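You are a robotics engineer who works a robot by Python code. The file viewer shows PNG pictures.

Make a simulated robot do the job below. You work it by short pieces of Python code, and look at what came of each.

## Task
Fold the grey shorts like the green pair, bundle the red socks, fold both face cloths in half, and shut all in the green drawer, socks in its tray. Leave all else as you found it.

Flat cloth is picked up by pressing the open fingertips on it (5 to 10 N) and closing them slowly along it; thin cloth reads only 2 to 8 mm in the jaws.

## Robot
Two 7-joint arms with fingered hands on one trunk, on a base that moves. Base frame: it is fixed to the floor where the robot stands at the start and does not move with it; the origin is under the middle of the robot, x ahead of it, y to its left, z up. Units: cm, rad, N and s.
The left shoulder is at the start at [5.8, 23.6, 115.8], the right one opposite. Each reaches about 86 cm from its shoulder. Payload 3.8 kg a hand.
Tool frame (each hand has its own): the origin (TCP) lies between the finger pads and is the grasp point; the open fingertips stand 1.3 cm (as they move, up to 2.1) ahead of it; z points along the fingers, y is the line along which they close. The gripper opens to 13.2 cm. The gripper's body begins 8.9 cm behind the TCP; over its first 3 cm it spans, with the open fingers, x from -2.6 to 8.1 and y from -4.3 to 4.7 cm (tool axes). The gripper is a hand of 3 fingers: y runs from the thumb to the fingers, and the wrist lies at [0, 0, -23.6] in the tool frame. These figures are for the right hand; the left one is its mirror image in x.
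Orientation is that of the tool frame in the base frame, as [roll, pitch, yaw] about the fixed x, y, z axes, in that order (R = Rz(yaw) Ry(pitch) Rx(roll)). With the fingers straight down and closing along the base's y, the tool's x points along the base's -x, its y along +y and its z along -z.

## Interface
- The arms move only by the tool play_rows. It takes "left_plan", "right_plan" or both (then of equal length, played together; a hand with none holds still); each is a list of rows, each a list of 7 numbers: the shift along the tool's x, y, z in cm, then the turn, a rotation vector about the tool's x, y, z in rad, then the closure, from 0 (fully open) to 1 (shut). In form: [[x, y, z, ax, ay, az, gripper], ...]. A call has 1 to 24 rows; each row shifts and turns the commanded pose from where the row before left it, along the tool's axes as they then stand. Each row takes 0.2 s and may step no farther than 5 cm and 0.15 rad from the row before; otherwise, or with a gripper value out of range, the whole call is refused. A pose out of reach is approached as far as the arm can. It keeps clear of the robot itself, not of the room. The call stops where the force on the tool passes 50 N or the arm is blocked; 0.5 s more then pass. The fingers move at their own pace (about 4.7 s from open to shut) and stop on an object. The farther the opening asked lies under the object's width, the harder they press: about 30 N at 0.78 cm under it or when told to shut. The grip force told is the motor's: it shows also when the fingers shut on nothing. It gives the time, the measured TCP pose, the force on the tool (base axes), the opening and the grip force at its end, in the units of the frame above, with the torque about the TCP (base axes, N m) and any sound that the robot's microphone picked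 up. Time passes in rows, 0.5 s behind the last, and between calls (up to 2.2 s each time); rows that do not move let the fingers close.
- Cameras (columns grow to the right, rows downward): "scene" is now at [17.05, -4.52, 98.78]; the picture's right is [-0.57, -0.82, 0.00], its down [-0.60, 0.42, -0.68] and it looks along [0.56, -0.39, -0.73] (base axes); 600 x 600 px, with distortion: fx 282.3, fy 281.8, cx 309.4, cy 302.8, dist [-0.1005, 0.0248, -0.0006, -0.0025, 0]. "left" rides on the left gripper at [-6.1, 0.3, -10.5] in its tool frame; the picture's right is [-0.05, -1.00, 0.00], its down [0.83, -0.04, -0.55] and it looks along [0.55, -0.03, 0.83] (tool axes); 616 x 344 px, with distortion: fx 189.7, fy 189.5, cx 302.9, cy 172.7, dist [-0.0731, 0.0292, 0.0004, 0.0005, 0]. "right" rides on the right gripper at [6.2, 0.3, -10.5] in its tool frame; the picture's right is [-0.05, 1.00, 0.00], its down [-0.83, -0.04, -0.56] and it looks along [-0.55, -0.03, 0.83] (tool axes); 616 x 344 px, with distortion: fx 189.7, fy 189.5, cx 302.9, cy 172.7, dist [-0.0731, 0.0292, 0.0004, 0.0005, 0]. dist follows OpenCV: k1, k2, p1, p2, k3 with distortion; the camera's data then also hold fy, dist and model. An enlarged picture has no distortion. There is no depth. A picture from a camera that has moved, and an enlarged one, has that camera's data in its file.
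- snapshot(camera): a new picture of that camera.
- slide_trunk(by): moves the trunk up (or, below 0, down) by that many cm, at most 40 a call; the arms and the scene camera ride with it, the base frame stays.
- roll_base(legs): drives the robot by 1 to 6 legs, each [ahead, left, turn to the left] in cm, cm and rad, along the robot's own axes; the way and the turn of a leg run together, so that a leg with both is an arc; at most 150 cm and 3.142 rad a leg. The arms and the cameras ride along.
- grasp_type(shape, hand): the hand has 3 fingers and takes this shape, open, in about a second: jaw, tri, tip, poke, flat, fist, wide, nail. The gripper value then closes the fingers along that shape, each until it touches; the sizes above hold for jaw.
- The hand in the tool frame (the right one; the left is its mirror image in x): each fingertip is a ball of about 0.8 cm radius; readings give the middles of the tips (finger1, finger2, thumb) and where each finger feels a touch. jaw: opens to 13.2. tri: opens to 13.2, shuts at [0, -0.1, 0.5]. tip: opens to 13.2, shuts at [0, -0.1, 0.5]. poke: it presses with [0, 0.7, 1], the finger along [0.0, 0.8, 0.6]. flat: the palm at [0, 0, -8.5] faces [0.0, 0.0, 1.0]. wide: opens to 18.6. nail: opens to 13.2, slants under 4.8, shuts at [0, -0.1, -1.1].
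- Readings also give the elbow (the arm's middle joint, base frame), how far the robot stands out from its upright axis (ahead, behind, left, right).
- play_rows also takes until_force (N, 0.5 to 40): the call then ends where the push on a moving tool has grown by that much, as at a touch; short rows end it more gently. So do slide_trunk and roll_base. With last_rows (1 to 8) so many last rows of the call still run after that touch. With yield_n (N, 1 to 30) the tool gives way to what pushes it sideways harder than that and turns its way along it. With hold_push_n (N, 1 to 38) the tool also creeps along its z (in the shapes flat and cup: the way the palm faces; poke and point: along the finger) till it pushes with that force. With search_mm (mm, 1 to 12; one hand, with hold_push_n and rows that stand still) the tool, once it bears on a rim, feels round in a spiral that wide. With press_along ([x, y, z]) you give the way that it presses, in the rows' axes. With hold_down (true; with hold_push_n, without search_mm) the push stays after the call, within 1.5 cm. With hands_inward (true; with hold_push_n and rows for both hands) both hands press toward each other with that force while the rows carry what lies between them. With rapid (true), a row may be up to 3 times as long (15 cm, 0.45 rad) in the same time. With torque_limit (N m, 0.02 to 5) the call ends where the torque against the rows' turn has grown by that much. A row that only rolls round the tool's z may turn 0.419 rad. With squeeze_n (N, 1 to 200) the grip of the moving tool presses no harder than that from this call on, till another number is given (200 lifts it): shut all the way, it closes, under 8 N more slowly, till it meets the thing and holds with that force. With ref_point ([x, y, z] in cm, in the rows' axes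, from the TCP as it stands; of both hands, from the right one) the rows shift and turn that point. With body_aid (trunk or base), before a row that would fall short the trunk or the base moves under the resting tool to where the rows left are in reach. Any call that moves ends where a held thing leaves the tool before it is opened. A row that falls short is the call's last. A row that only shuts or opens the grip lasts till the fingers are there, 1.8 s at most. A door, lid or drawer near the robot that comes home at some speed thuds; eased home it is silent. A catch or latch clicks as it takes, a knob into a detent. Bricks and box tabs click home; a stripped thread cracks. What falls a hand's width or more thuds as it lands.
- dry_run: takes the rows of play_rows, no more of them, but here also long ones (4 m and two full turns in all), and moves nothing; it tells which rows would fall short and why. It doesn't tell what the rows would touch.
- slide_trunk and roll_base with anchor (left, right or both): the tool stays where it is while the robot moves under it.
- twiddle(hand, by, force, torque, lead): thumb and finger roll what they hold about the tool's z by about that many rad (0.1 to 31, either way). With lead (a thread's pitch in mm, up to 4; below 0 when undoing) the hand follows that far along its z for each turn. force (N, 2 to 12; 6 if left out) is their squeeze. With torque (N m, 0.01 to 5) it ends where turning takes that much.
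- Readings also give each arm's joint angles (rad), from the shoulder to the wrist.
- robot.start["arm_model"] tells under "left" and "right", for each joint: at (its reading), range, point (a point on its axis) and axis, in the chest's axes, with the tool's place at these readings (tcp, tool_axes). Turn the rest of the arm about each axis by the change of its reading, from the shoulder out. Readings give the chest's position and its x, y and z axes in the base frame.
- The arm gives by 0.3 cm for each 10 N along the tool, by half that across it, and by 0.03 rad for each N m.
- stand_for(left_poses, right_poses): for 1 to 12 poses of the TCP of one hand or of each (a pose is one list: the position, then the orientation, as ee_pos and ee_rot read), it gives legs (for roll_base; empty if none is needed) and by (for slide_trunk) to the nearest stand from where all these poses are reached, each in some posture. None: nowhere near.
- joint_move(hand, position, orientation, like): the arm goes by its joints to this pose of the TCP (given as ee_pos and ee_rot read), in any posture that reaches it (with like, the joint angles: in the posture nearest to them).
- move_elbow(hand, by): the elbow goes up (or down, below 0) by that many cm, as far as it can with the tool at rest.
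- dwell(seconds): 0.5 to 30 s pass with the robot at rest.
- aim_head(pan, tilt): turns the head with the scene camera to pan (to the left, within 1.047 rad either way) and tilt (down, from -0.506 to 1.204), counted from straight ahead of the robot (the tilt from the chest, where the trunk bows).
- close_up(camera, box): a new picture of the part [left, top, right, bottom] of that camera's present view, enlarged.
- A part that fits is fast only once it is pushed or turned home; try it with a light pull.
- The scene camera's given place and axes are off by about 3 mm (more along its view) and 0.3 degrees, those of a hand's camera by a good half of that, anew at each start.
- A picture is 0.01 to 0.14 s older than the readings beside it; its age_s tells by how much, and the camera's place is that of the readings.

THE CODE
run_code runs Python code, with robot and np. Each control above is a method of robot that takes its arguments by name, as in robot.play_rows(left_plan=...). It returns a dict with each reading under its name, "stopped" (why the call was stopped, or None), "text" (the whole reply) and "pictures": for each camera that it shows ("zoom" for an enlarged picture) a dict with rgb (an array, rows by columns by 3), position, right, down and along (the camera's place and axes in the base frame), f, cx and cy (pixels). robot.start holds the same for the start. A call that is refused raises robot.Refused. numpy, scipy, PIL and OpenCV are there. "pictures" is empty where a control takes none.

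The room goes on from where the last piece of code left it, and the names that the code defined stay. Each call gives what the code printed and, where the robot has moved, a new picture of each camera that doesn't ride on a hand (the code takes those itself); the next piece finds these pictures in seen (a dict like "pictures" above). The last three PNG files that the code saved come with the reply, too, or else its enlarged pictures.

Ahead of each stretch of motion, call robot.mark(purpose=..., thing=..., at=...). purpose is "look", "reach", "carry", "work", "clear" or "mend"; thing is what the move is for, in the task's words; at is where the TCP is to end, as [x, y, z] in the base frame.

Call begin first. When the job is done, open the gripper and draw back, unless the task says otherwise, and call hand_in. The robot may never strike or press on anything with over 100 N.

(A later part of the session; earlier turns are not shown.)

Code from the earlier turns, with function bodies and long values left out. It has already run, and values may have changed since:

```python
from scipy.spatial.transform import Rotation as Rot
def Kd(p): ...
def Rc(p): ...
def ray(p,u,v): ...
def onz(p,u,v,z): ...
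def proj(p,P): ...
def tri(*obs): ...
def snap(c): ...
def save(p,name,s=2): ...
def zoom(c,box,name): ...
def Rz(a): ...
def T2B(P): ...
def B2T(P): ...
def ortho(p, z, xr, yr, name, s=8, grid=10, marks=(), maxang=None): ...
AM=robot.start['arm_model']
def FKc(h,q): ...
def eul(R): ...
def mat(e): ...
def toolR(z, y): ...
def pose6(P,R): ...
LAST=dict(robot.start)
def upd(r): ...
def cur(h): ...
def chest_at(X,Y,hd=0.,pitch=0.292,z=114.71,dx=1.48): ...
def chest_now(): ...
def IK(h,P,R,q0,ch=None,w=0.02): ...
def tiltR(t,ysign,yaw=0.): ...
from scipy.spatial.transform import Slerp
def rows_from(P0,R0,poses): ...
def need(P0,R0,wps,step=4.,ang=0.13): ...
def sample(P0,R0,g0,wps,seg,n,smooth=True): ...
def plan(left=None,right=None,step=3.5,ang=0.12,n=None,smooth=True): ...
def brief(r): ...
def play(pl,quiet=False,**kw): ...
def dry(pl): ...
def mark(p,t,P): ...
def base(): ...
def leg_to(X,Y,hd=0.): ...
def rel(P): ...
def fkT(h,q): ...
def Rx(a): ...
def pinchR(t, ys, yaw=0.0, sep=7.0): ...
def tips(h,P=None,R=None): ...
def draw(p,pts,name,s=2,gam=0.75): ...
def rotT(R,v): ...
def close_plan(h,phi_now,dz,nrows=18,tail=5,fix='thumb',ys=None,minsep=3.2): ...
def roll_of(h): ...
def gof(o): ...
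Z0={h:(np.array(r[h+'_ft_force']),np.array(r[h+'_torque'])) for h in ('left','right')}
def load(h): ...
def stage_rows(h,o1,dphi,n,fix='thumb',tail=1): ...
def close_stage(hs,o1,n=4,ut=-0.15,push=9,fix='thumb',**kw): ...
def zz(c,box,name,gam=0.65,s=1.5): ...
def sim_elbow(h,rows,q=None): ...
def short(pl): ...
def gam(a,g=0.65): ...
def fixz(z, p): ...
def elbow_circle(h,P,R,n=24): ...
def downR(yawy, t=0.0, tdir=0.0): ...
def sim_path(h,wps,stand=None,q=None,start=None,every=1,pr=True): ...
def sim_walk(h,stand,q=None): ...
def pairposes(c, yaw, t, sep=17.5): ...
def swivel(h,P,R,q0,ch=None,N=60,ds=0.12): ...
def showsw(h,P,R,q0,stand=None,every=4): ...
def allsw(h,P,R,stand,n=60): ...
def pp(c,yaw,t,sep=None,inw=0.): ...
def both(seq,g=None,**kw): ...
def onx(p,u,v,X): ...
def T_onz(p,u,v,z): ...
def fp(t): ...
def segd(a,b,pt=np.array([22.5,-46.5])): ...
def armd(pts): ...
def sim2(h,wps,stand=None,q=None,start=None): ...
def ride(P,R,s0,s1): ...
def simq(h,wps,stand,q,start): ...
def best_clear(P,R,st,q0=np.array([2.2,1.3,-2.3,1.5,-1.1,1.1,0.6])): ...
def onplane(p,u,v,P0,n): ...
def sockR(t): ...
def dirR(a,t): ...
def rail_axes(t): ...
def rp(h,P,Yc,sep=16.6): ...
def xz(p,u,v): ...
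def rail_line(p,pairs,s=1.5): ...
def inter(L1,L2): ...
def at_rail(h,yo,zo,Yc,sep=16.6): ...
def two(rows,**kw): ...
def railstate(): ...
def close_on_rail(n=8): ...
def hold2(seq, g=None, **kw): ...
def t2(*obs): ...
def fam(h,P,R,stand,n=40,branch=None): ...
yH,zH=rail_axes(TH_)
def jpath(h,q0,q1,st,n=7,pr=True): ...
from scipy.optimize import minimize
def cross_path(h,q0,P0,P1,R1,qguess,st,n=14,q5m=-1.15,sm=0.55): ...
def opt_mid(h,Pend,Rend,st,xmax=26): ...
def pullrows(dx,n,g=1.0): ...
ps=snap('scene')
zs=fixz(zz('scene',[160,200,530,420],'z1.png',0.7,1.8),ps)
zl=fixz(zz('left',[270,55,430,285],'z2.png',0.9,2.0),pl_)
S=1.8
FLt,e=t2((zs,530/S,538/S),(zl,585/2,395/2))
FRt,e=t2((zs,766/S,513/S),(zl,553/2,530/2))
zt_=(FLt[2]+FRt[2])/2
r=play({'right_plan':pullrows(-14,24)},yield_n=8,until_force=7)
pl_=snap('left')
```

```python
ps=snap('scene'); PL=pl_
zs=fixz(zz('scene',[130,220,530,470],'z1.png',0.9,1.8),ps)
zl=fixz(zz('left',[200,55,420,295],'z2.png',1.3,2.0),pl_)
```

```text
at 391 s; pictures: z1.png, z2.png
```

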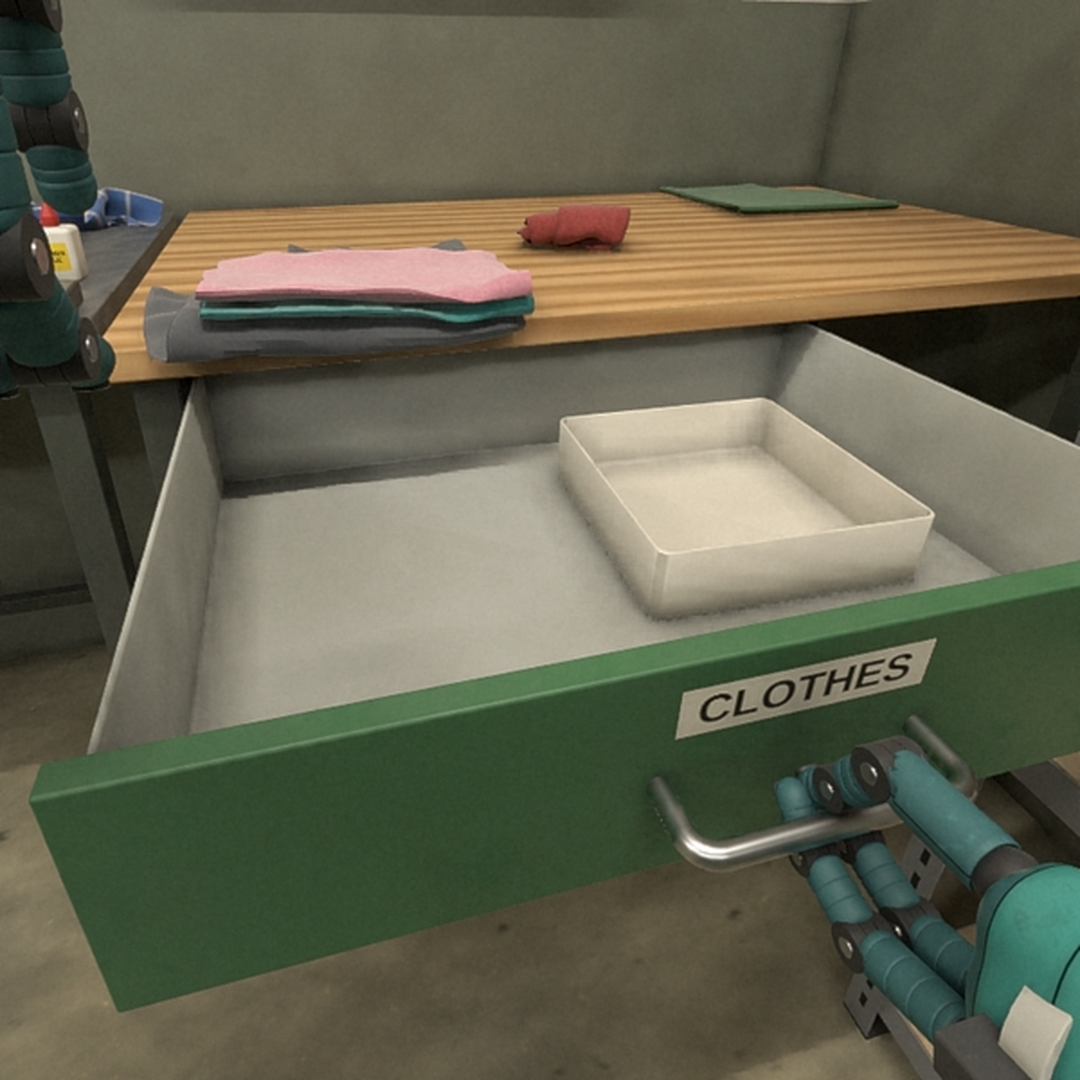

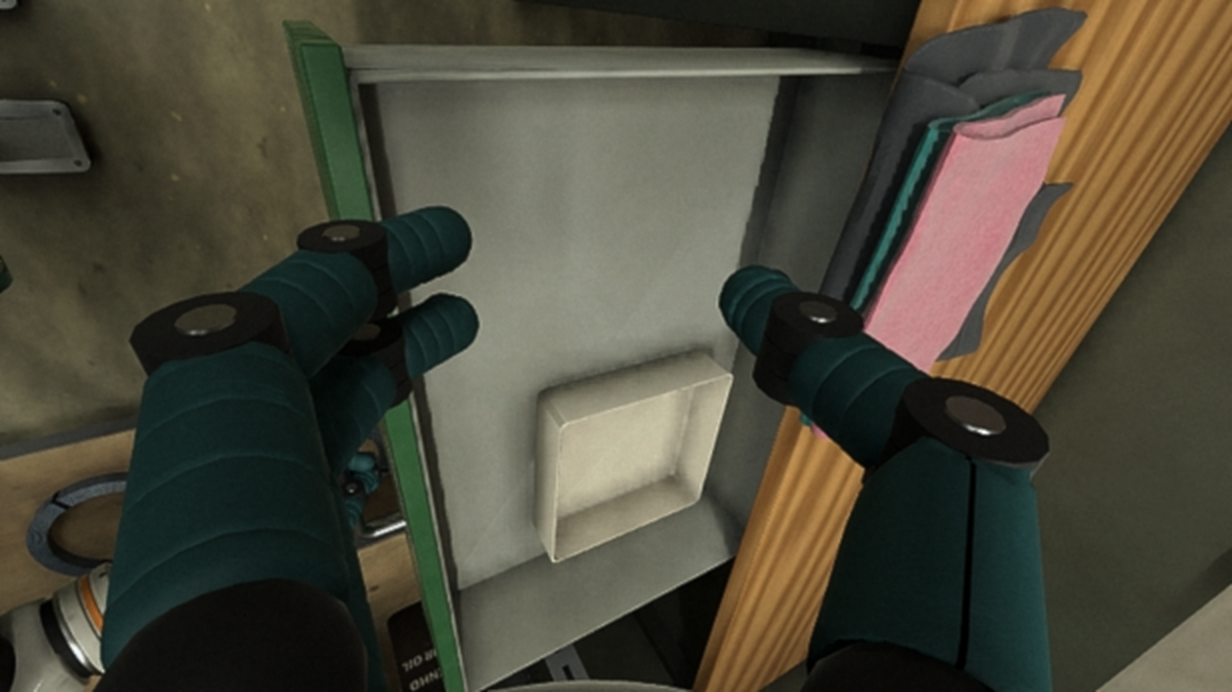

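```python
for nm,a,b in [('tray FL top',(661,552),(560,429)),('tray FR top',(933,514),(556,560)),('tray BL top',(561,419),(731,374)),('tray BR top',(765,398),(697,500)),
               ('tray FL bottom',(657,618),(542,393)),('tray BL bottom',(558,469),(703,352)),('floor back-left',(222,483),(800,74)),
               ('front TL back',(40,764),(340,43)),('front TL',(30,802),(301,42)),('left wall top front',(90,752),(350,68))]:
    print(nm,*t2((zs,a[0]/S,a[1]/S),(zl,b[0]/2,b[1]/2)))
for uv in [(190,735),(205,610),(220,500)]: print('floor left',T_onz(zs,uv[0]/S,uv[1]/S,68.4))
for uv in [(90,752),(140,565),(190,380)]: print('wall top',T_onz(zs,uv[0]/S,uv[1]/S,79.3))
for uv in [(380,84),(600,79),(780,75)]: print('hidden edge / wall',T_onz(zl,uv[0]/2,uv[1]/2,79.3))
print('front floor',T_onz(zl,368/2,100/2,68.4),T_onz(zl,425/2,420/2,68.4))
```

```text
tray FL top [ 20.81 -13.28  74.48] [0.07, 0.07]
tray FR top [ 21.01 -35.5   73.62] [0.22, 0.22]
tray BL top [ 42.38 -14.26  74.07] [0.17, 0.17]
tray BR top [ 41.7  -35.49  74.14] [0.24, 0.24]
tray FL bottom [ 21.97 -14.43  67.67] [0.05, 0.05]
tray BL bottom [ 42.34 -14.34  68.9 ] [0.03, 0.03]
floor back-left [44.85 16.22 70.81] [0.54, 0.54]
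front TL back [ 7.65 18.89 80.36] [0.01, 0.01]
front TL [ 6.24 18.89 80.17] [0.01, 0.01]
left wall top front [ 8.05 17.68 79.85] [0.26, 0.26]
floor left [18.88 16.95 68.4 ]
floor left [30.01 17.09 68.4 ]
floor left [45.28 17.12 68.4 ]
wall top [ 8.75 17.71 79.3 ]
wall top [20.81 17.86 79.3 ]
wall top [47.72 18.13 79.3 ]
hidden edge / wall [ 9.11 17.16 79.3 ]
hidden edge / wall [20.56 17.12 79.3 ]
hidden edge / wall [34.09 17.06 79.3 ]
front floor [ 9.87 14.63 68.4 ] [  9.84 -12.74  68.4 ]
at 391 s; pictures: none, as the robot has not moved
```

```python
def boxd(p,lo,hi): return np.linalg.norm(np.maximum(0,np.maximum(np.array(lo)-p,p-np.array(hi))))
def drawd(pts):
    best=1e9
    for a,b in ((pts[1],pts[3]),(pts[3],pts[5])):
        for s in np.linspace(0,1,12):
            p=a+(b-a)*s; best=min(best,boxd(p,(6.2,-44,67),(8.3,19,80.4)),boxd(p,(2.8,-19.5,72.6),(6.2,-5,73.8)))
    return best
def sim3(h,wps,stand,q,start):
    P,R=start; ch=chest_at(*stand)
    for w in wps:
        Pn,Rn=np.array(w[0],float),w[1]; em=0; dm=1e9; dd=1e9
        n=int(np.ceil(max(np.linalg.norm(Pn-P)/3,Rot.from_matrix(R.T@Rn).magnitude()/.12,1)))
        sl=Slerp([0,1],Rot.from_matrix([R,Rn]))
        for i in range(1,n+1):
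            q,e,pts=IK(h,P+(Pn-P)*i/n,sl(i/n).as_matrix(),q,ch); em=max(em,e); dm=min(dm,armd(pts)); dd=min(dd,drawd(pts))
        P=Pn;R=Rn
        print(h[0],P,'elb',np.round(pts[3]),'rack %.0f drawer %.0f err %.2f'%(dm,dd,em),q)
    return q
for st in [(-13,3,0),(-18,5,0)]:
    print(st)
    for h,Y in (('right',-5.5),('left',11)):
        P=(36,Y,88); q,e,pts=IK(h,np.array(P,float),fp(1.3),np.array([0.55,0.45,-0.8,2.1,-0.5,-1.2,-2.0]),chest_at(*st))
        sim3(h,[((42,Y,86),fp(1.3)),((32,Y-2.6,83),fp(0.95)),((24,Y-2.6,77),fp(0.6)),((20,Y-2.6,72),fp(0.45)),((18.3,Y-2.6,73),fp(0.2)),((19,Y-2.6,85),fp(0.4))],st,q,(np.array(P,float),fp(1.3)))
for st in [(-13,0,0),(-13,5,0.2)]:
  for t in (0.7,0.9):
    for nm,yy in (('thumb left',-np.pi/2-0.3),('thumb right',np.pi/2-0.3)):
        print(st,t,nm); fam('right',(70.5,-25,86.3),downR(yy,t,-0.3),st,n=12)
```

```text
(-13, 3, 0)
r [42.  -5.5 86. ] elb [  4. -31.  86.] rack 15 drawer 6 err 0.00 [ 0.61  0.44 -0.78  2.01 -0.6  -1.21 -2.01]
r [32.  -8.1 83. ] elb [  0. -33.  85.] rack 14 drawer 6 err 0.00 [ 0.49  0.49 -0.75  2.32 -0.31 -1.55 -2.18]
r [24.  -8.1 77. ] elb [ -3. -32.  84.] rack 14 drawer 8 err 0.00 [ 0.4   0.45 -0.75  2.36 -0.1  -1.76 -2.22]
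r [20.  -8.1 72. ] elb [ -5. -32.  84.] rack 14 drawer 9 err 0.00 [ 0.32  0.44 -0.77  2.3  -0.05 -1.73 -2.21]
r [18.3 -8.1 73. ] elb [ -3. -30.  84.] rack 15 drawer 8 err 0.00 [ 0.4   0.37 -0.64  2.28  0.22 -1.98 -2.25]
r [19.  -8.1 85. ] elb [ 17. -35.  99.] rack 10 drawer 7 err 2.14 [ 1.14  0.74 -1.08  2.48  0.81 -1.98 -1.41]
l [42. 11. 86.] elb [ 5. 36. 86.] rack 57 drawer 10 err 0.00 [ 0.63  0.41 -0.79  1.99 -0.62 -1.23 -2.01]
l [32.   8.4 83. ] elb [ 2. 33. 84.] rack 55 drawer 10 err 0.00 [ 0.56  0.3  -0.84  2.2  -0.43 -1.62 -2.2 ]
l [24.   8.4 77. ] elb [-2. 32. 83.] rack 55 drawer 9 err 0.00 [ 0.45  0.24 -0.83  2.24 -0.25 -1.81 -2.25]
l [20.   8.4 72. ] elb [-5. 32. 82.] rack 55 drawer 8 err 0.00 [ 0.36  0.24 -0.84  2.19 -0.18 -1.79 -2.23]
l [18.3  8.4 73. ] elb [ 4. 34. 85.] rack 55 drawer 8 err 0.01 [ 0.6   0.34 -0.87  2.17  0.29 -1.98 -1.98]
l [19.   8.4 85. ] elb [ 20.  36. 101.] rack 55 drawer 13 err 0.00 [ 1.29  0.58 -1.24  2.45  0.78 -1.98 -1.23]
(-18, 5, 0)
r [42.  -5.5 86. ] elb [  2. -29.  88.] rack 16 drawer 8 err 0.00 [ 0.69  0.48 -0.72  1.88 -0.51 -1.11 -1.99]
r [32.  -8.1 83. ] elb [ -1. -33.  87.] rack 14 drawer 9 err 0.00 [ 0.58  0.57 -0.68  2.21 -0.16 -1.46 -2.16]
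r [24.  -8.1 77. ] elb [ -4. -32.  86.] rack 14 drawer 10 err 0.00 [ 0.51  0.54 -0.68  2.26  0.07 -1.68 -2.19]
r [20.  -8.1 72. ] elb [ -6. -32.  86.] rack 14 drawer 10 err 0.00 [ 0.44  0.53 -0.7   2.21  0.12 -1.67 -2.19]
r [18.3 -8.1 73. ] elb [ -3. -30.  86.] rack 15 drawer 9 err 0.00 [ 0.52  0.47 -0.59  2.17  0.38 -1.9  -2.23]
r [19.  -8.1 85. ] elb [  7. -36.  95.] rack 11 drawer 10 err 0.00 [ 0.89  0.76 -0.78  2.47  0.66 -1.98 -1.76]
l [42. 11. 86.] elb [ 3. 36. 87.] rack 57 drawer 10 err 0.00 [ 0.75  0.35 -0.77  1.8  -0.57 -1.17 -1.99]
l [32.   8.4 83. ] elb [ 1. 33. 85.] rack 55 drawer 10 err 0.00 [ 0.68  0.26 -0.79  2.03 -0.35 -1.56 -2.18]
l [24.   8.4 77. ] elb [-2. 32. 84.] rack 55 drawer 10 err 0.00 [ 0.58  0.2  -0.77  2.08 -0.16 -1.77 -2.24]
l [20.   8.4 72. ] elb [-5. 32. 83.] rack 55 drawer 9 err 0.00 [ 0.5   0.19 -0.79  2.03 -0.1  -1.76 -2.23]
l [18.3  8.4 73. ] elb [-3. 30. 84.] rack 55 drawer 9 err 0.00 [ 0.58  0.14 -0.67  1.99  0.13 -1.98 -2.25]
l [19.   8.4 85. ] elb [14. 37. 98.] rack 55 drawer 12 err 0.01 [ 1.21  0.53 -1.08  2.27  0.71 -1.98 -1.47]
(-13, 0, 0) 0.7 thumb left
   none
(-13, 0, 0) 0.7 thumb right
   none
(-13, 0, 0) 0.9 thumb left
    [ 23. -22. 104.] [ 1.43  0.24  0.09  0.44 -0.28 -0.76  2.18] rack 23
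    [ 23. -19. 105.] [ 1.53  0.07  1.03  0.45 -1.01 -0.64  1.92] rack 23
    [ 24. -17. 108.] [ 1.68  0.04  1.78  0.45 -1.64 -0.47  1.84] rack 23
    [ 24. -25. 108.] [ 1.57  0.46 -1.23  0.45  0.7  -0.7   2.6 ] rack 21
    [ 25. -22. 112.] [ 1.81  0.38 -2.54  0.45  1.84 -0.43  2.76] rack 23
    [ 23. -22. 104.] [ 1.43  0.23  0.12  0.44  2.83  0.76 -0.97] rack 23
    [ 24. -25. 106.] [ 1.48  0.4  -0.7   0.45 -2.83  0.76 -0.7 ] rack 22
    [ 23. -18. 106.] [ 1.61  0.04  1.42  0.45  1.82  0.55 -1.29] rack 23
(-13, 0, 0) 0.9 thumb right
    [ 23. -19. 105.] [ 1.52  0.08  0.94  0.45 -0.94 -0.65 -1.21] rack 23
    [ 24. -25. 107.] [ 1.53  0.44 -1.02  0.45  0.55 -0.73 -0.6 ] rack 21
    [ 25. -24. 111.] [ 1.76  0.44 -2.17  0.45  1.47 -0.51 -0.36] rack 23
    [ 23. -21. 104.] [1.44 0.19 0.31 0.45 2.69 0.75 2.11] rack 23
    [ 24. -25. 106.] [ 1.48  0.4  -0.7   0.45 -2.83  0.76  2.44] rack 22
    [ 24. -17. 108.] [1.72 0.05 1.94 0.45 1.34 0.43 1.85] rack 23
(-13, 5, 0.2) 0.7 thumb left
    [ 26. -26. 104.] [ 1.25  0.75 -0.42  0.76  0.49 -1.05  2.21] rack 21
    [ 28. -10. 108.] [ 1.65  0.21  1.75  0.77 -1.19 -0.77  1.34] rack 30
    [ 27. -27. 107.] [ 1.35  0.87 -0.85  0.76 -2.35  0.96 -0.78] rack 20
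    [ 29. -26. 115.] [ 1.72  0.93 -1.94  0.77 -1.64  0.63 -0.57] rack 22
(-13, 5, 0.2) 0.7 thumb right
    [ 26. -23. 102.] [ 1.22  0.62 -0.05  0.75  0.21 -1.1  -1.09] rack 24
    [ 28. -10. 107.] [ 1.62  0.21  1.66  0.77 -1.11 -0.81 -1.78] rack 30
    [ 27. -28. 110.] [ 1.46  0.93 -1.2   0.77  1.01 -0.86 -0.68] rack 20
    [ 26. -17. 101.] [1.29 0.38 0.6  0.76 2.83 1.09 1.75] rack 29
    [ 27. -27. 108.] [ 1.38  0.89 -0.96  0.76 -2.28  0.93  2.39] rack 20
(-13, 5, 0.2) 0.9 thumb left
    [ 26. -30. 109.] [ 1.38  1.   -1.25  0.99  0.66 -0.79  2.84] rack 17
    [ 29.  -8. 115.] [ 1.91  0.27  2.52  0.98 -1.13 -0.24  0.57] rack 30
    [ 29. -25. 118.] [ 1.83  0.92 -2.27  0.99  1.   -0.48 -2.97] rack 22
    [ 26. -30. 107.] [ 1.3   0.97 -1.05  0.99 -2.56  0.84 -0.39] rack 16
    [ 29. -23. 119.] [ 1.9   0.85 -2.5   0.98 -2.08  0.39  0.29] rack 24
(-13, 5, 0.2) 0.9 thumb right
    [ 23. -17.  96.] [ 1.13  0.3   0.55  0.98 -0.31 -0.95 -1.35] rack 29
    [ 27. -30. 112.] [ 1.54  1.02 -1.59  1.    0.78 -0.7  -0.15] rack 18
    [ 29. -23. 119.] [ 1.91  0.84 -2.54  0.98  1.07 -0.38  0.32] rack 25
    [ 24. -28. 101.] [ 1.11  0.79 -0.47  0.98 -2.83  0.96  2.45] rack 18
    [ 27. -30. 112.] [ 1.51  1.02 -1.54  1.   -2.38  0.72  2.97] rack 17
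    [ 29.  -9. 115.] [1.91 0.28 2.54 0.98 2.01 0.24 0.56] rack 30
at 391 s; pictures: none, as the robot has not moved
```

```python
sN=(*base()[0],base()[1]); sP=(-18,5,0); dP=np.array([sP[0]-sN[0],sP[1]-sN[1],0]); print(dP)
preR=np.array([34,-5.5,91.])-dP; preL=np.array([34,11,91.])-dP
P,R=cur('right')
wR=[(P-4.5*zH+[0,0,-1],fp(1.3),gof(3.4)),((-0.5,-12.4,87),fp(1.7),gof(3.4)),((9,-8,90),fp(1.55),gof(5)),(preR,fp(1.3),gof(8))]
q=sim3('right',wR,sN,np.array(LAST['right_joint angles']),(P,R))
def opt_mid2(h,Pend,Rend,st,zmin=92):
    q0=np.array(LAST[h+'_joint angles']); c,C=chest_at(*st); rg=np.array(AM[h]['range'])
    def ev(q):
        Ps=[];Rs=[]
        for s in np.linspace(0,1,7):
            p,Rr,pts,_=FKc(h,q0+(q-q0)*s); Ps.append(B2T(C@p+c)); Rs.append(C@Rr)
        Ps.append(np.array(Pend)); Rs.append(Rend)
        return np.linalg.norm(np.diff(Ps,axis=0),axis=1).sum(),sum(Rot.from_matrix(a.T@b).magnitude() for a,b in zip(Rs[:-1],Rs[1:])),np.array(Ps),Rs
    def f(q):
        Lp,La,Ps,Rs=ev(q); return Lp+8*La+4*max(0,zmin-Ps[:-1,2].min())
    b=[(a+.15,b_-.15) for a,b_ in rg]; b[5]=(-1.2,-0.35); b[4]=(-1.3,0.3); b[2]=(-2.4,0); b[3]=(0.8,2.35)
    best=min((minimize(f,np.array(x0),bounds=b,method='L-BFGS-B') for x0 in ([1.9,0.9,-2.1,2.0,-1.2,-0.4,0.3],[2.0,0.6,-2.2,1.9,-0.5,-0.4,-0.3])),key=lambda s:s.fun)
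    Lp,La,Ps,Rs=ev(best.x); print(h,best.x,'len %.0f ang %.2f'%(Lp,La)); print(np.round(Ps)); print(B2T(Rs[-2][:,2]))
    return best.x,Ps[-2],Rs[-2]
qmL,PmL,RmL=opt_mid2('left',preL,fp(1.3),sN)
q=sim3('left',[(preL,fp(1.3))],sN,qmL,(PmL,RmL))
```

```text
[14.96 -4.95  0.  ]
r [ -0.26 -12.48  73.55] elb [-45. -30.  90.] rack 17 drawer 24 err 0.00 [-0.3   0.58 -0.59  2.13 -1.35 -0.66 -1.49]
r [ -0.5 -12.4  87. ] elb [-45. -32.  92.] rack 14 drawer 27 err 0.00 [-0.32  0.66 -0.62  2.29 -1.81 -0.81 -1.2 ]
r [ 9. -8. 90.] elb [-35. -29.  86.] rack 16 drawer 23 err 0.00 [ 0.01  0.55 -0.61  2.38 -1.07 -0.86 -1.91]
r [19.04 -0.55 91.  ] elb [-20. -22.  84.] rack 18 drawer 19 err 0.00 [ 0.49  0.34 -0.61  2.22 -0.55 -1.24 -2.31]
left [ 2.27  1.21 -2.4   2.13 -1.3  -0.35  0.59] len 25 ang 2.36
[[10. 15. 97.]
 [ 8. 15. 94.]
 [ 8. 14. 92.]
 [ 8. 13. 92.]
 [10. 13. 93.]
 [13. 14. 95.]
 [17. 17. 97.]
 [19. 16. 91.]]
[ 0.43 -0.78 -0.45]
l [19.04 15.95 91.  ] elb [  4.  28. 124.] rack 62 drawer 20 err 0.01 [ 2.17  0.34 -2.35  2.14  0.39 -1.68 -0.37]
at 391 s; pictures: none, as the robot has not moved
```

```python
mark('clear','green drawer',(-0.5,-12.4,74))
r=play({'right_plan':[[0,0,0,0,0,0,gof(3.4)]]*2},quiet=True)
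print(r['right_opening'],r['right_ft_force'])
mark('reach','grey shorts and face cloths',(42,-5.5,86))
pl=plan(right=wR,step=2.8); dry(pl)
r=play(pl)
if not r['stopped']:
    p6=pose6(PmL,RmL)
    try:
        r=upd(robot.joint_move(hand='left',position=p6[:3],orientation=p6[3:],like=[float(v) for v in qmL])); brief(r)
    except robot.Refused as e: print('refused',e)
```

```text
3.19 [-3.9, 1.1, 0.2]
every row is in reach
right fingertips at the last pose, as now bent (base frame): [[17.4, -7.3, 88.4], [18.0, -5.0, 88.4], [18.8, -6.5, 93.3]]
t 397.3 stopped: None
  left [10.12 15.2  97.98] z [ 0.48 -0.01 -0.88] F [ 1.01 -0.2  -0.2 ] open 5.97 gf 0.0 q [ 2.19  0.87 -1.68  2.27 -1.85  1.3   1.93] elb [  1.04  43.02 129.8 ]
  right [18.93 -0.6  90.93] z [ 0.96  0.   -0.27] F [0.51 0.06 0.4 ] open 8.02 gf 0.0 q [ 0.42  0.28 -0.56  2.21 -0.57 -1.19 -2.38] elb [-21.67 -20.31  83.48]
   > right joints allow a turn about the tool's z of: [1.047, -2.793]
   > stops so far: 2
t 400.1 stopped: None
  left [17.48 17.12 97.16] z [ 0.43 -0.78 -0.45] F [ 1.01 -0.2  -1.  ] open 5.97 gf 0.2 q [ 2.17  1.23 -2.3   2.12 -1.29 -0.29  0.55] elb [ -4.61  53.92 128.29]
  right [18.89 -0.57 90.72] z [ 0.96  0.   -0.27] F [0.82 0.05 0.3 ] open 8.02 gf 0.1 q [ 0.41  0.28 -0.57  2.21 -0.57 -1.19 -2.38] elb [-21.67 -20.29  83.4 ]
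   > stops so far: 2
at 400 s; pictures: scene
```

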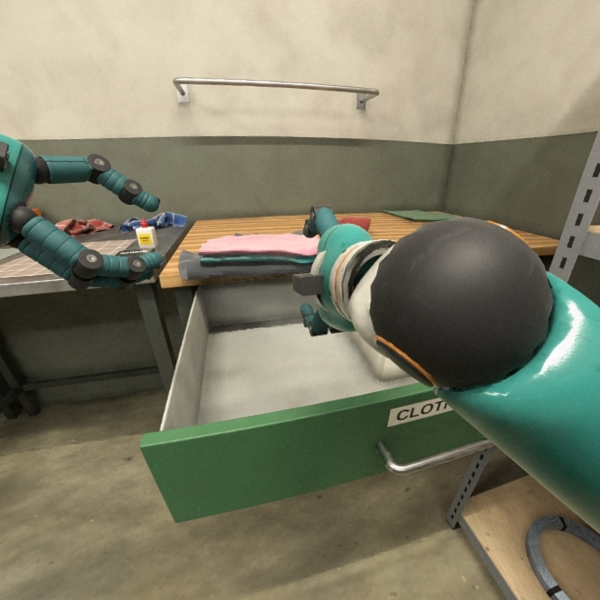

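```python
pl=plan(left=[(preL,fp(1.3),gof(8))],step=2.5); dry(pl)
r=play(pl)
r=upd(robot.move_elbow(hand='left',by=-(LAST['left_elbow'][2]-92))); brief(r)
for by in (0,5,8):
    S=swivel('right',cur('right')[0],fp(1.3),np.array(LAST['right_joint angles']))
    c=[(abs(e[2]-83.4-by)+ (0 if e[1]<-19 else 9),q) for q,e in S]; q=min(c,key=lambda a:a[0])[1]
    print('right elbow +',by)
    sim3('right',[((42,-5.5,86),fp(1.3)),((32,-8,83),fp(0.95)),((20,-8,72),fp(0.45)),((18.3,-8,73),fp(0.25))],sP,q,(np.array([34,-5.5,91.]),fp(1.3)))
sim3('left',[((42,11,86),fp(1.3)),((32,8.4,83),fp(0.95)),((20,8.4,72),fp(0.45)),((18.3,8.4,73),fp(0.25))],sP,np.array(LAST['left_joint angles']),(np.array([34,11,91.]),fp(1.3)))
```

```text
every row is in reach
left fingertips at the last pose, as now bent (base frame): [[22.8, 10.7, 87.4], [22.1, 8.4, 87.4], [24.3, 9.0, 94.9]]
t 402.6 stopped: None
  left [18.98 15.94 91.27] z [ 0.97  0.   -0.26] F [ 0.75 -0.71 -0.6 ] open 7.83 gf 0.1 q [ 1.99  0.48 -2.18  2.14  0.24 -1.76 -0.61] elb [  5.16  33.4  120.  ]
  right [18.94 -0.54 90.92] z [ 0.96  0.   -0.27] F [0.51 0.06 0.4 ] open 8.02 gf 0.0 q [ 0.42  0.28 -0.56  2.22 -0.57 -1.19 -2.38] elb [-21.67 -20.29  83.4 ]
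   > left joints allow a turn about the tool's z of: [2.967, -5.585]
   > stops so far: 2
t 404.8 stopped: None
  left [19.06 15.91 91.29] z [ 0.96  0.   -0.26] F [ 0.78 -0.8  -0.3 ] open 7.87 gf 0.1 q [ 0.92  0.56 -1.08  2.15 -0.47 -1.59 -1.81] elb [-7.19 45.15 92.31]
  right [18.93 -0.54 90.96] z [ 0.96  0.   -0.27] F [ 0.63 -0.01  0.4 ] open 8.02 gf 0.1 q [ 0.42  0.28 -0.56  2.22 -0.57 -1.19 -2.38] elb [-21.57 -20.29  83.41]
   > stops so far: 2
right elbow + 0
r [42.  -5.5 86. ] elb [ -3. -24.  84.] rack 22 drawer 7 err 0.00 [ 0.55  0.27 -0.5   1.87 -0.55 -0.98 -2.27]
r [32. -8. 83.] elb [ -6. -27.  84.] rack 20 drawer 7 err 0.00 [ 0.43  0.33 -0.49  2.2  -0.25 -1.4  -2.46]
r [20. -8. 72.] elb [-12. -26.  83.] rack 20 drawer 10 err 0.00 [ 0.28  0.29 -0.51  2.2  -0.04 -1.68 -2.5 ]
r [18.3 -8.  73. ] elb [ -9. -24.  83.] rack 21 drawer 10 err 0.00 [ 0.36  0.23 -0.43  2.19  0.1  -1.93 -2.53]
right elbow + 5
r [42.  -5.5 86. ] elb [  3. -30.  89.] rack 15 drawer 9 err 0.00 [ 0.74  0.53 -0.78  1.88 -0.49 -1.15 -1.92]
r [32. -8. 83.] elb [  0. -34.  89.] rack 13 drawer 9 err 0.00 [ 0.63  0.62 -0.75  2.21 -0.14 -1.48 -2.08]
r [20. -8. 72.] elb [ -4. -34.  87.] rack 13 drawer 10 err 0.00 [ 0.49  0.59 -0.77  2.21  0.16 -1.66 -2.1 ]
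r [18.3 -8.  73. ] elb [ -2. -32.  87.] rack 13 drawer 10 err 0.00 [ 0.55  0.55 -0.68  2.2   0.39 -1.83 -2.13]
right elbow + 8
r [42.  -5.5 86. ] elb [  6. -32.  91.] rack 13 drawer 11 err 0.00 [ 0.83  0.62 -0.91  1.89 -0.45 -1.21 -1.79]
r [32. -8. 83.] elb [  3. -36.  92.] rack 11 drawer 11 err 0.00 [ 0.73  0.72 -0.87  2.21 -0.1  -1.49 -1.93]
r [20. -8. 72.] elb [ -1. -36.  89.] rack 11 drawer 11 err 0.00 [ 0.6   0.69 -0.89  2.22  0.23 -1.63 -1.94]
r [18.3 -8.  73. ] elb [  1. -35.  90.] rack 11 drawer 11 err 0.00 [ 0.65  0.66 -0.8   2.2   0.49 -1.76 -1.98]
l [42. 11. 86.] elb [ 9. 39. 93.] rack 57 drawer 14 err 0.00 [ 0.97  0.53 -1.06  1.81 -0.45 -1.32 -1.7 ]
l [32.   8.4 83. ] elb [ 8. 37. 91.] rack 55 drawer 14 err 0.00 [ 0.92  0.46 -1.04  2.04 -0.16 -1.65 -1.85]
l [20.   8.4 72. ] elb [ 3. 37. 87.] rack 55 drawer 10 err 0.00 [ 0.74  0.39 -1.02  2.04  0.14 -1.76 -1.87]
l [18.3  8.4 73. ] elb [ 3. 36. 87.] rack 55 drawer 11 err 0.00 [ 0.76  0.36 -0.91  2.03  0.36 -1.88 -1.92]
at 405 s; pictures: scene
```

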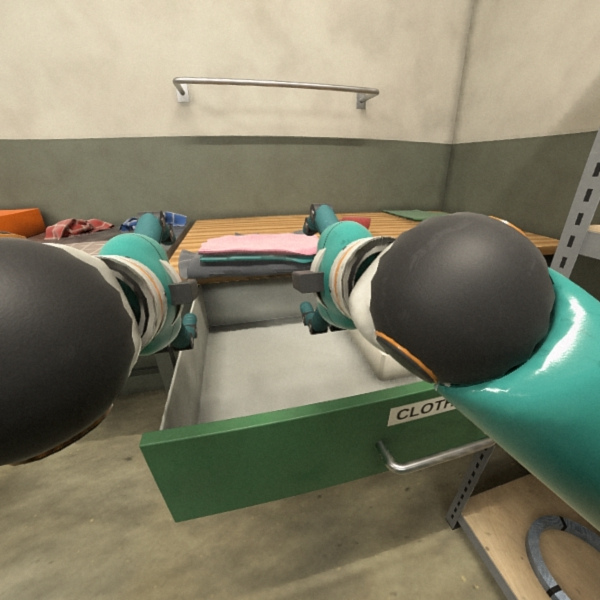

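```python
r=upd(robot.move_elbow(hand='right',by=6)); brief(r)
r=upd(robot.roll_base(legs=[leg_to(*sP)])); brief(r); print(base())
r=upd(robot.aim_head(pan=-0.05,tilt=0.5))
pr_=snap('right'); save(gam(pr_['rgb']),'r.png'); pl_=snap('left'); save(gam(pl_['rgb']),'l.png')
```

```text
t 406.1 stopped: None
  left [19.06 15.9  91.24] z [ 0.97  0.   -0.26] F [ 0.68 -0.83 -1.  ] open 7.87 gf 0.0 q [ 0.91  0.56 -1.09  2.14 -0.48 -1.59 -1.8 ] elb [-7.19 45.25 92.51]
  right [18.94 -0.5  90.94] z [ 0.96 -0.   -0.26] F [0.48 0.15 0.3 ] open 8.02 gf 0.1 q [ 0.68  0.6  -0.87  2.22 -0.51 -1.42 -1.96] elb [-13.07 -27.98  89.61]
   > stops so far: 2
t 407.8 stopped: None
  left [33.98 11.53 91.23] z [ 0.97  0.01 -0.26] F [ 1.   -0.52 -0.6 ] open 7.87 gf 0.1 q [ 0.91  0.56 -1.09  2.14 -0.48 -1.59 -1.8 ] elb [ 7.46 40.66 92.51]
  right [33.99 -4.92 90.94] z [ 0.96  0.01 -0.27] F [0.29 0.09 0.2 ] open 8.02 gf 0.0 q [ 0.68  0.6  -0.87  2.23 -0.51 -1.42 -1.96] elb [  2.06 -32.62  89.59]
   > stops so far: 2
(array([-17.7 ,   5.27]), 0.008000000000000007)
at 409 s; pictures: scene, r.png, l.png
```

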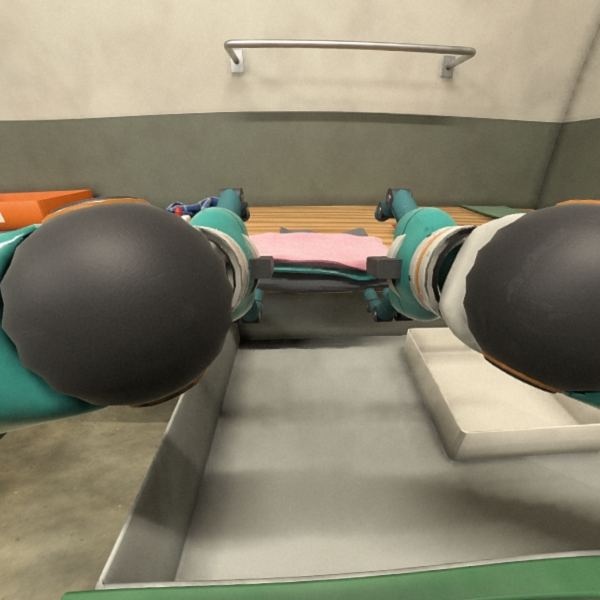

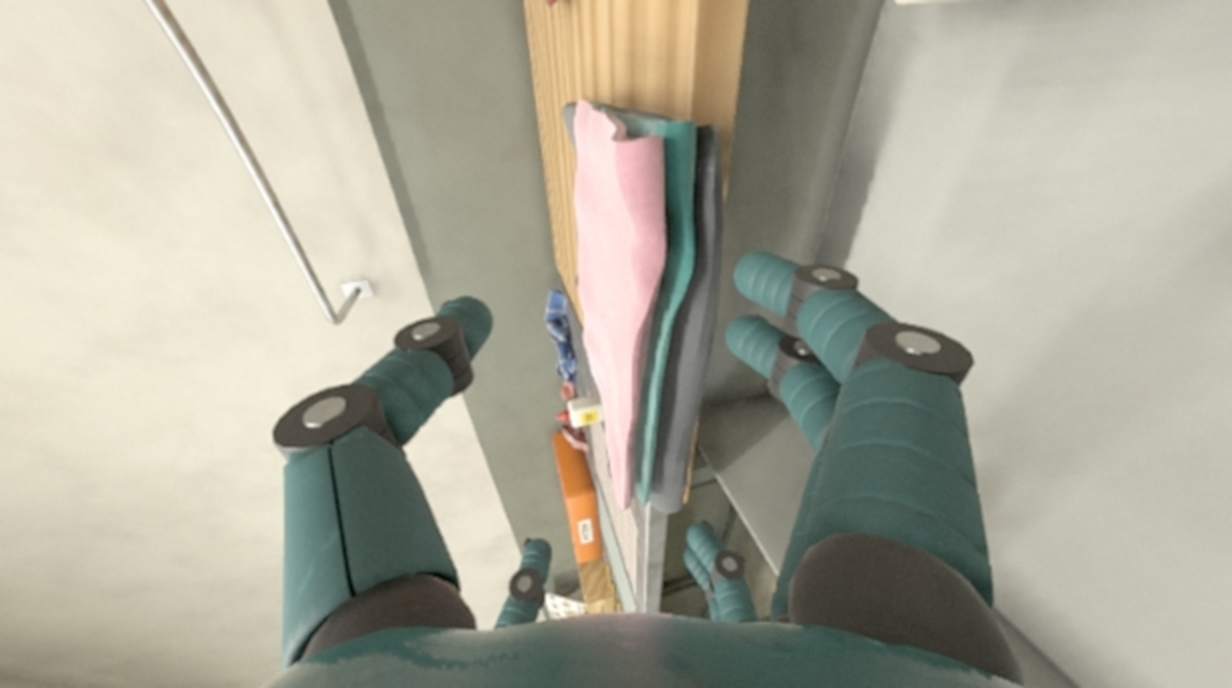

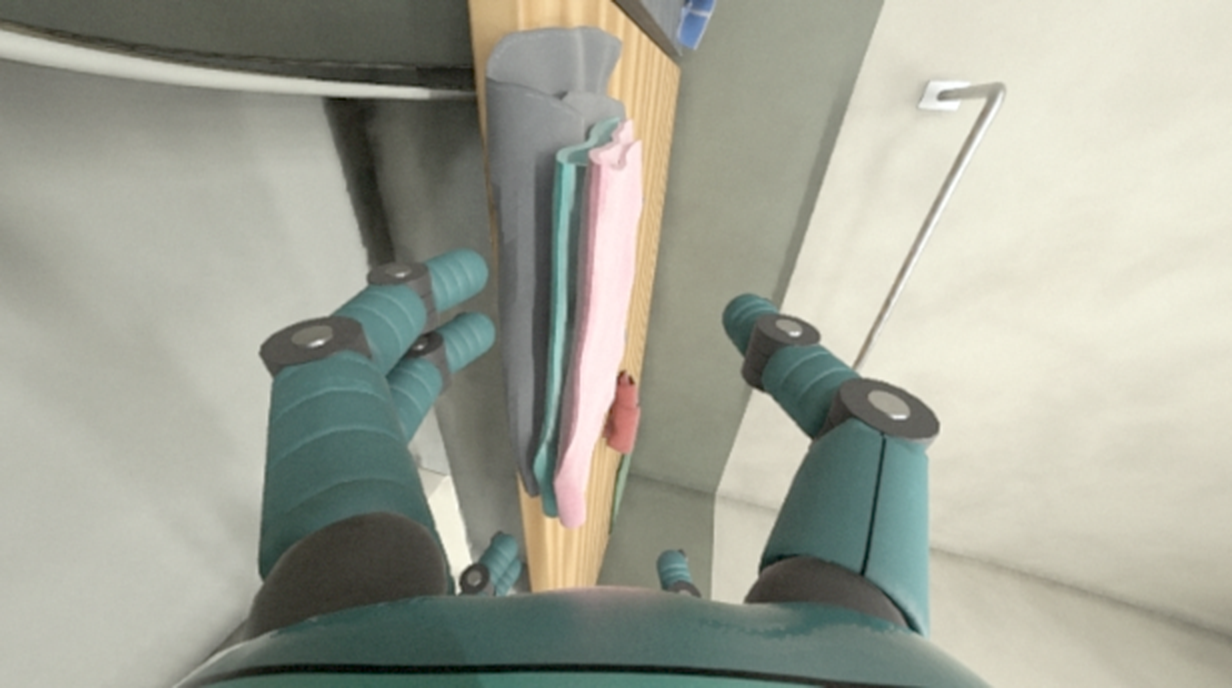

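```python
for h in ('left','right'): Z0[h]=(np.array(LAST[h+'_ft_force']),np.array(LAST[h+'_torque']))
YL,YR=10.9,-5.3
pl=plan(left=[((35.5,YL,86.2),fp(1.3),None),((38,YL,85.6),fp(1.3),None),((41.9,YL,85.7),fp(1.3),None)],right=[((35.5,YR,86.0),fp(1.3),None),((38,YR,85.3),fp(1.3),None),((41.9,YR,85.4),fp(1.3),None)],step=1.3)
dry(pl)
r=play(pl)
pr_=snap('right'); save(gam(pr_['rgb']),'r.png'); pl_=snap('left'); save(gam(pl_['rgb']),'l.png')
```

```text
every row is in reach
left fingertips at the last pose, as now bent (base frame): [[42.8, -0.9, 81.0], [42.1, -3.2, 81.0], [44.8, -2.8, 90.3]]
right fingertips at the last pose, as now bent (base frame): [[37.2, -18.6, 80.6], [37.9, -16.3, 80.6], [39.9, -18.2, 90.0]]
t 411.7 stopped: None
  left [41.88 10.88 85.66] z [ 0.96  0.   -0.27] F [ 0.94 -0.65 -0.6 ] open 7.87 gf 0.0 q [ 0.96  0.52 -1.08  1.78 -0.46 -1.31 -1.68] elb [ 8.74 38.96 92.91]
  right [41.86 -5.35 85.35] z [ 0.96  0.   -0.27] F [0.45 0.25 0.4 ] open 8.02 gf 0.1 q [ 0.75  0.57 -0.86  1.87 -0.49 -1.17 -1.83] elb [  4.25 -31.28  90.31]
   > left joints allow a turn about the tool's z of: [2.618, -2.793]
   > right joints allow a turn about the tool's z of: [2.443, -2.618]
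   > stops so far: 2
at 412 s; pictures: scene, r.png, l.png
```

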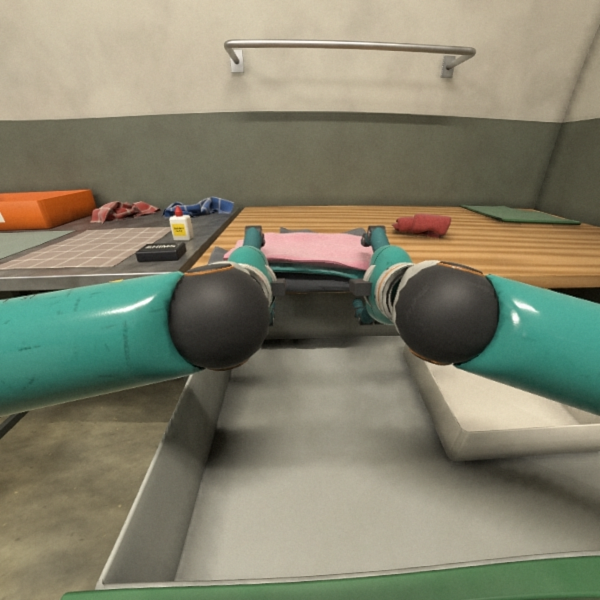

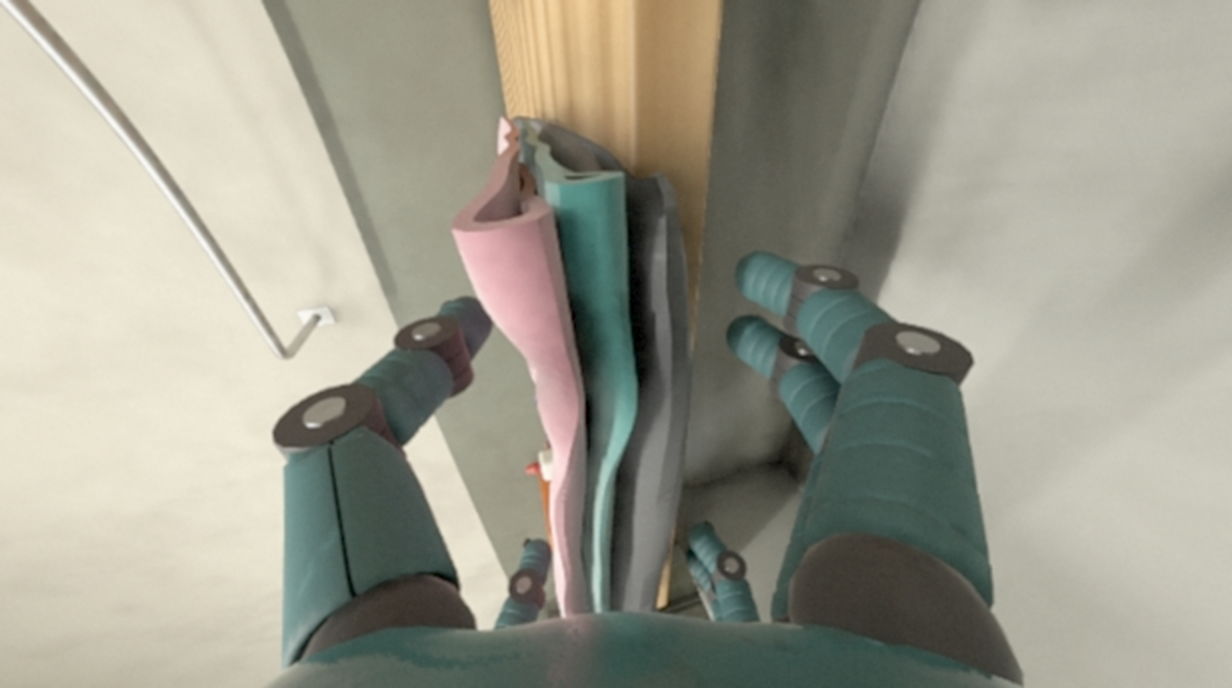

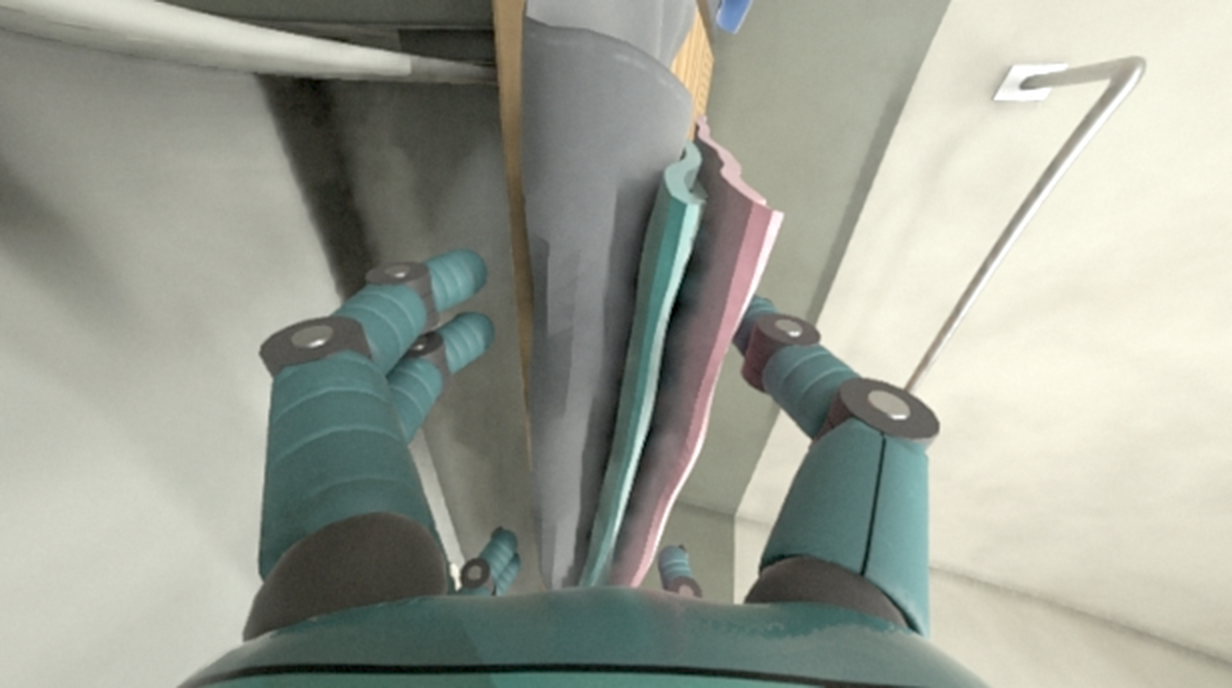

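```python
mark('carry','grey shorts and face cloths',(20,8.3,72))
pl=plan(left=[((42.2,YL,86.3),fp(1.3),gof(2.6))],right=[((42.2,YR,86.2),fp(1.3),gof(2.6))],n=10,smooth=False)
r=play(pl,squeeze_n=14,quiet=True)
r=two([[0,0,0,0,0,0,1.0]]*2,squeeze_n=14); brief(r)
for h in ('left','right'): print(LAST[h+'_fingertips'])
pr_=snap('right'); save(gam(pr_['rgb']),'r.png'); pl_=snap('left'); save(gam(pl_['rgb']),'l.png'); zz('scene',[200,190,420,340],'z1.png',0.6,1.3)
```

```text
t 420.3 stopped: None
  left [42.18 10.89 86.22] z [ 0.96  0.   -0.27] F [ 1.19 -1.09 -1.2 ] open 1.25 gf 14.2 q [ 0.97  0.52 -1.07  1.78 -0.44 -1.32 -1.7 ] elb [ 9.08 38.84 93.2 ]
  right [42.15 -5.25 86.25] z [ 0.96  0.   -0.26] F [ 0.76 -0.07 -0.2 ] open 1.29 gf 13.9 q [ 0.77  0.57 -0.85  1.88 -0.48 -1.18 -1.84] elb [  4.63 -31.14  90.5 ]
   > left_mean force: [0.54, -1.28, -0.91]
   > right_mean force: [0.65, -0.22, -0.18]
   > left joints allow a turn about the tool's z of: [2.618, -2.793]
   > right joints allow a turn about the tool's z of: [2.443, -2.618]
   > stops so far: 2
[[-1.17, 0.56, 0.53], [1.13, 0.59, 0.48], [-0.04, -2.45, 0.5]]
[[1.17, 0.94, 0.48], [-1.2, 1.02, 0.58], [0.04, -2.26, 0.54]]
at 421 s; pictures: scene, r.png, l.png, z1.png
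```

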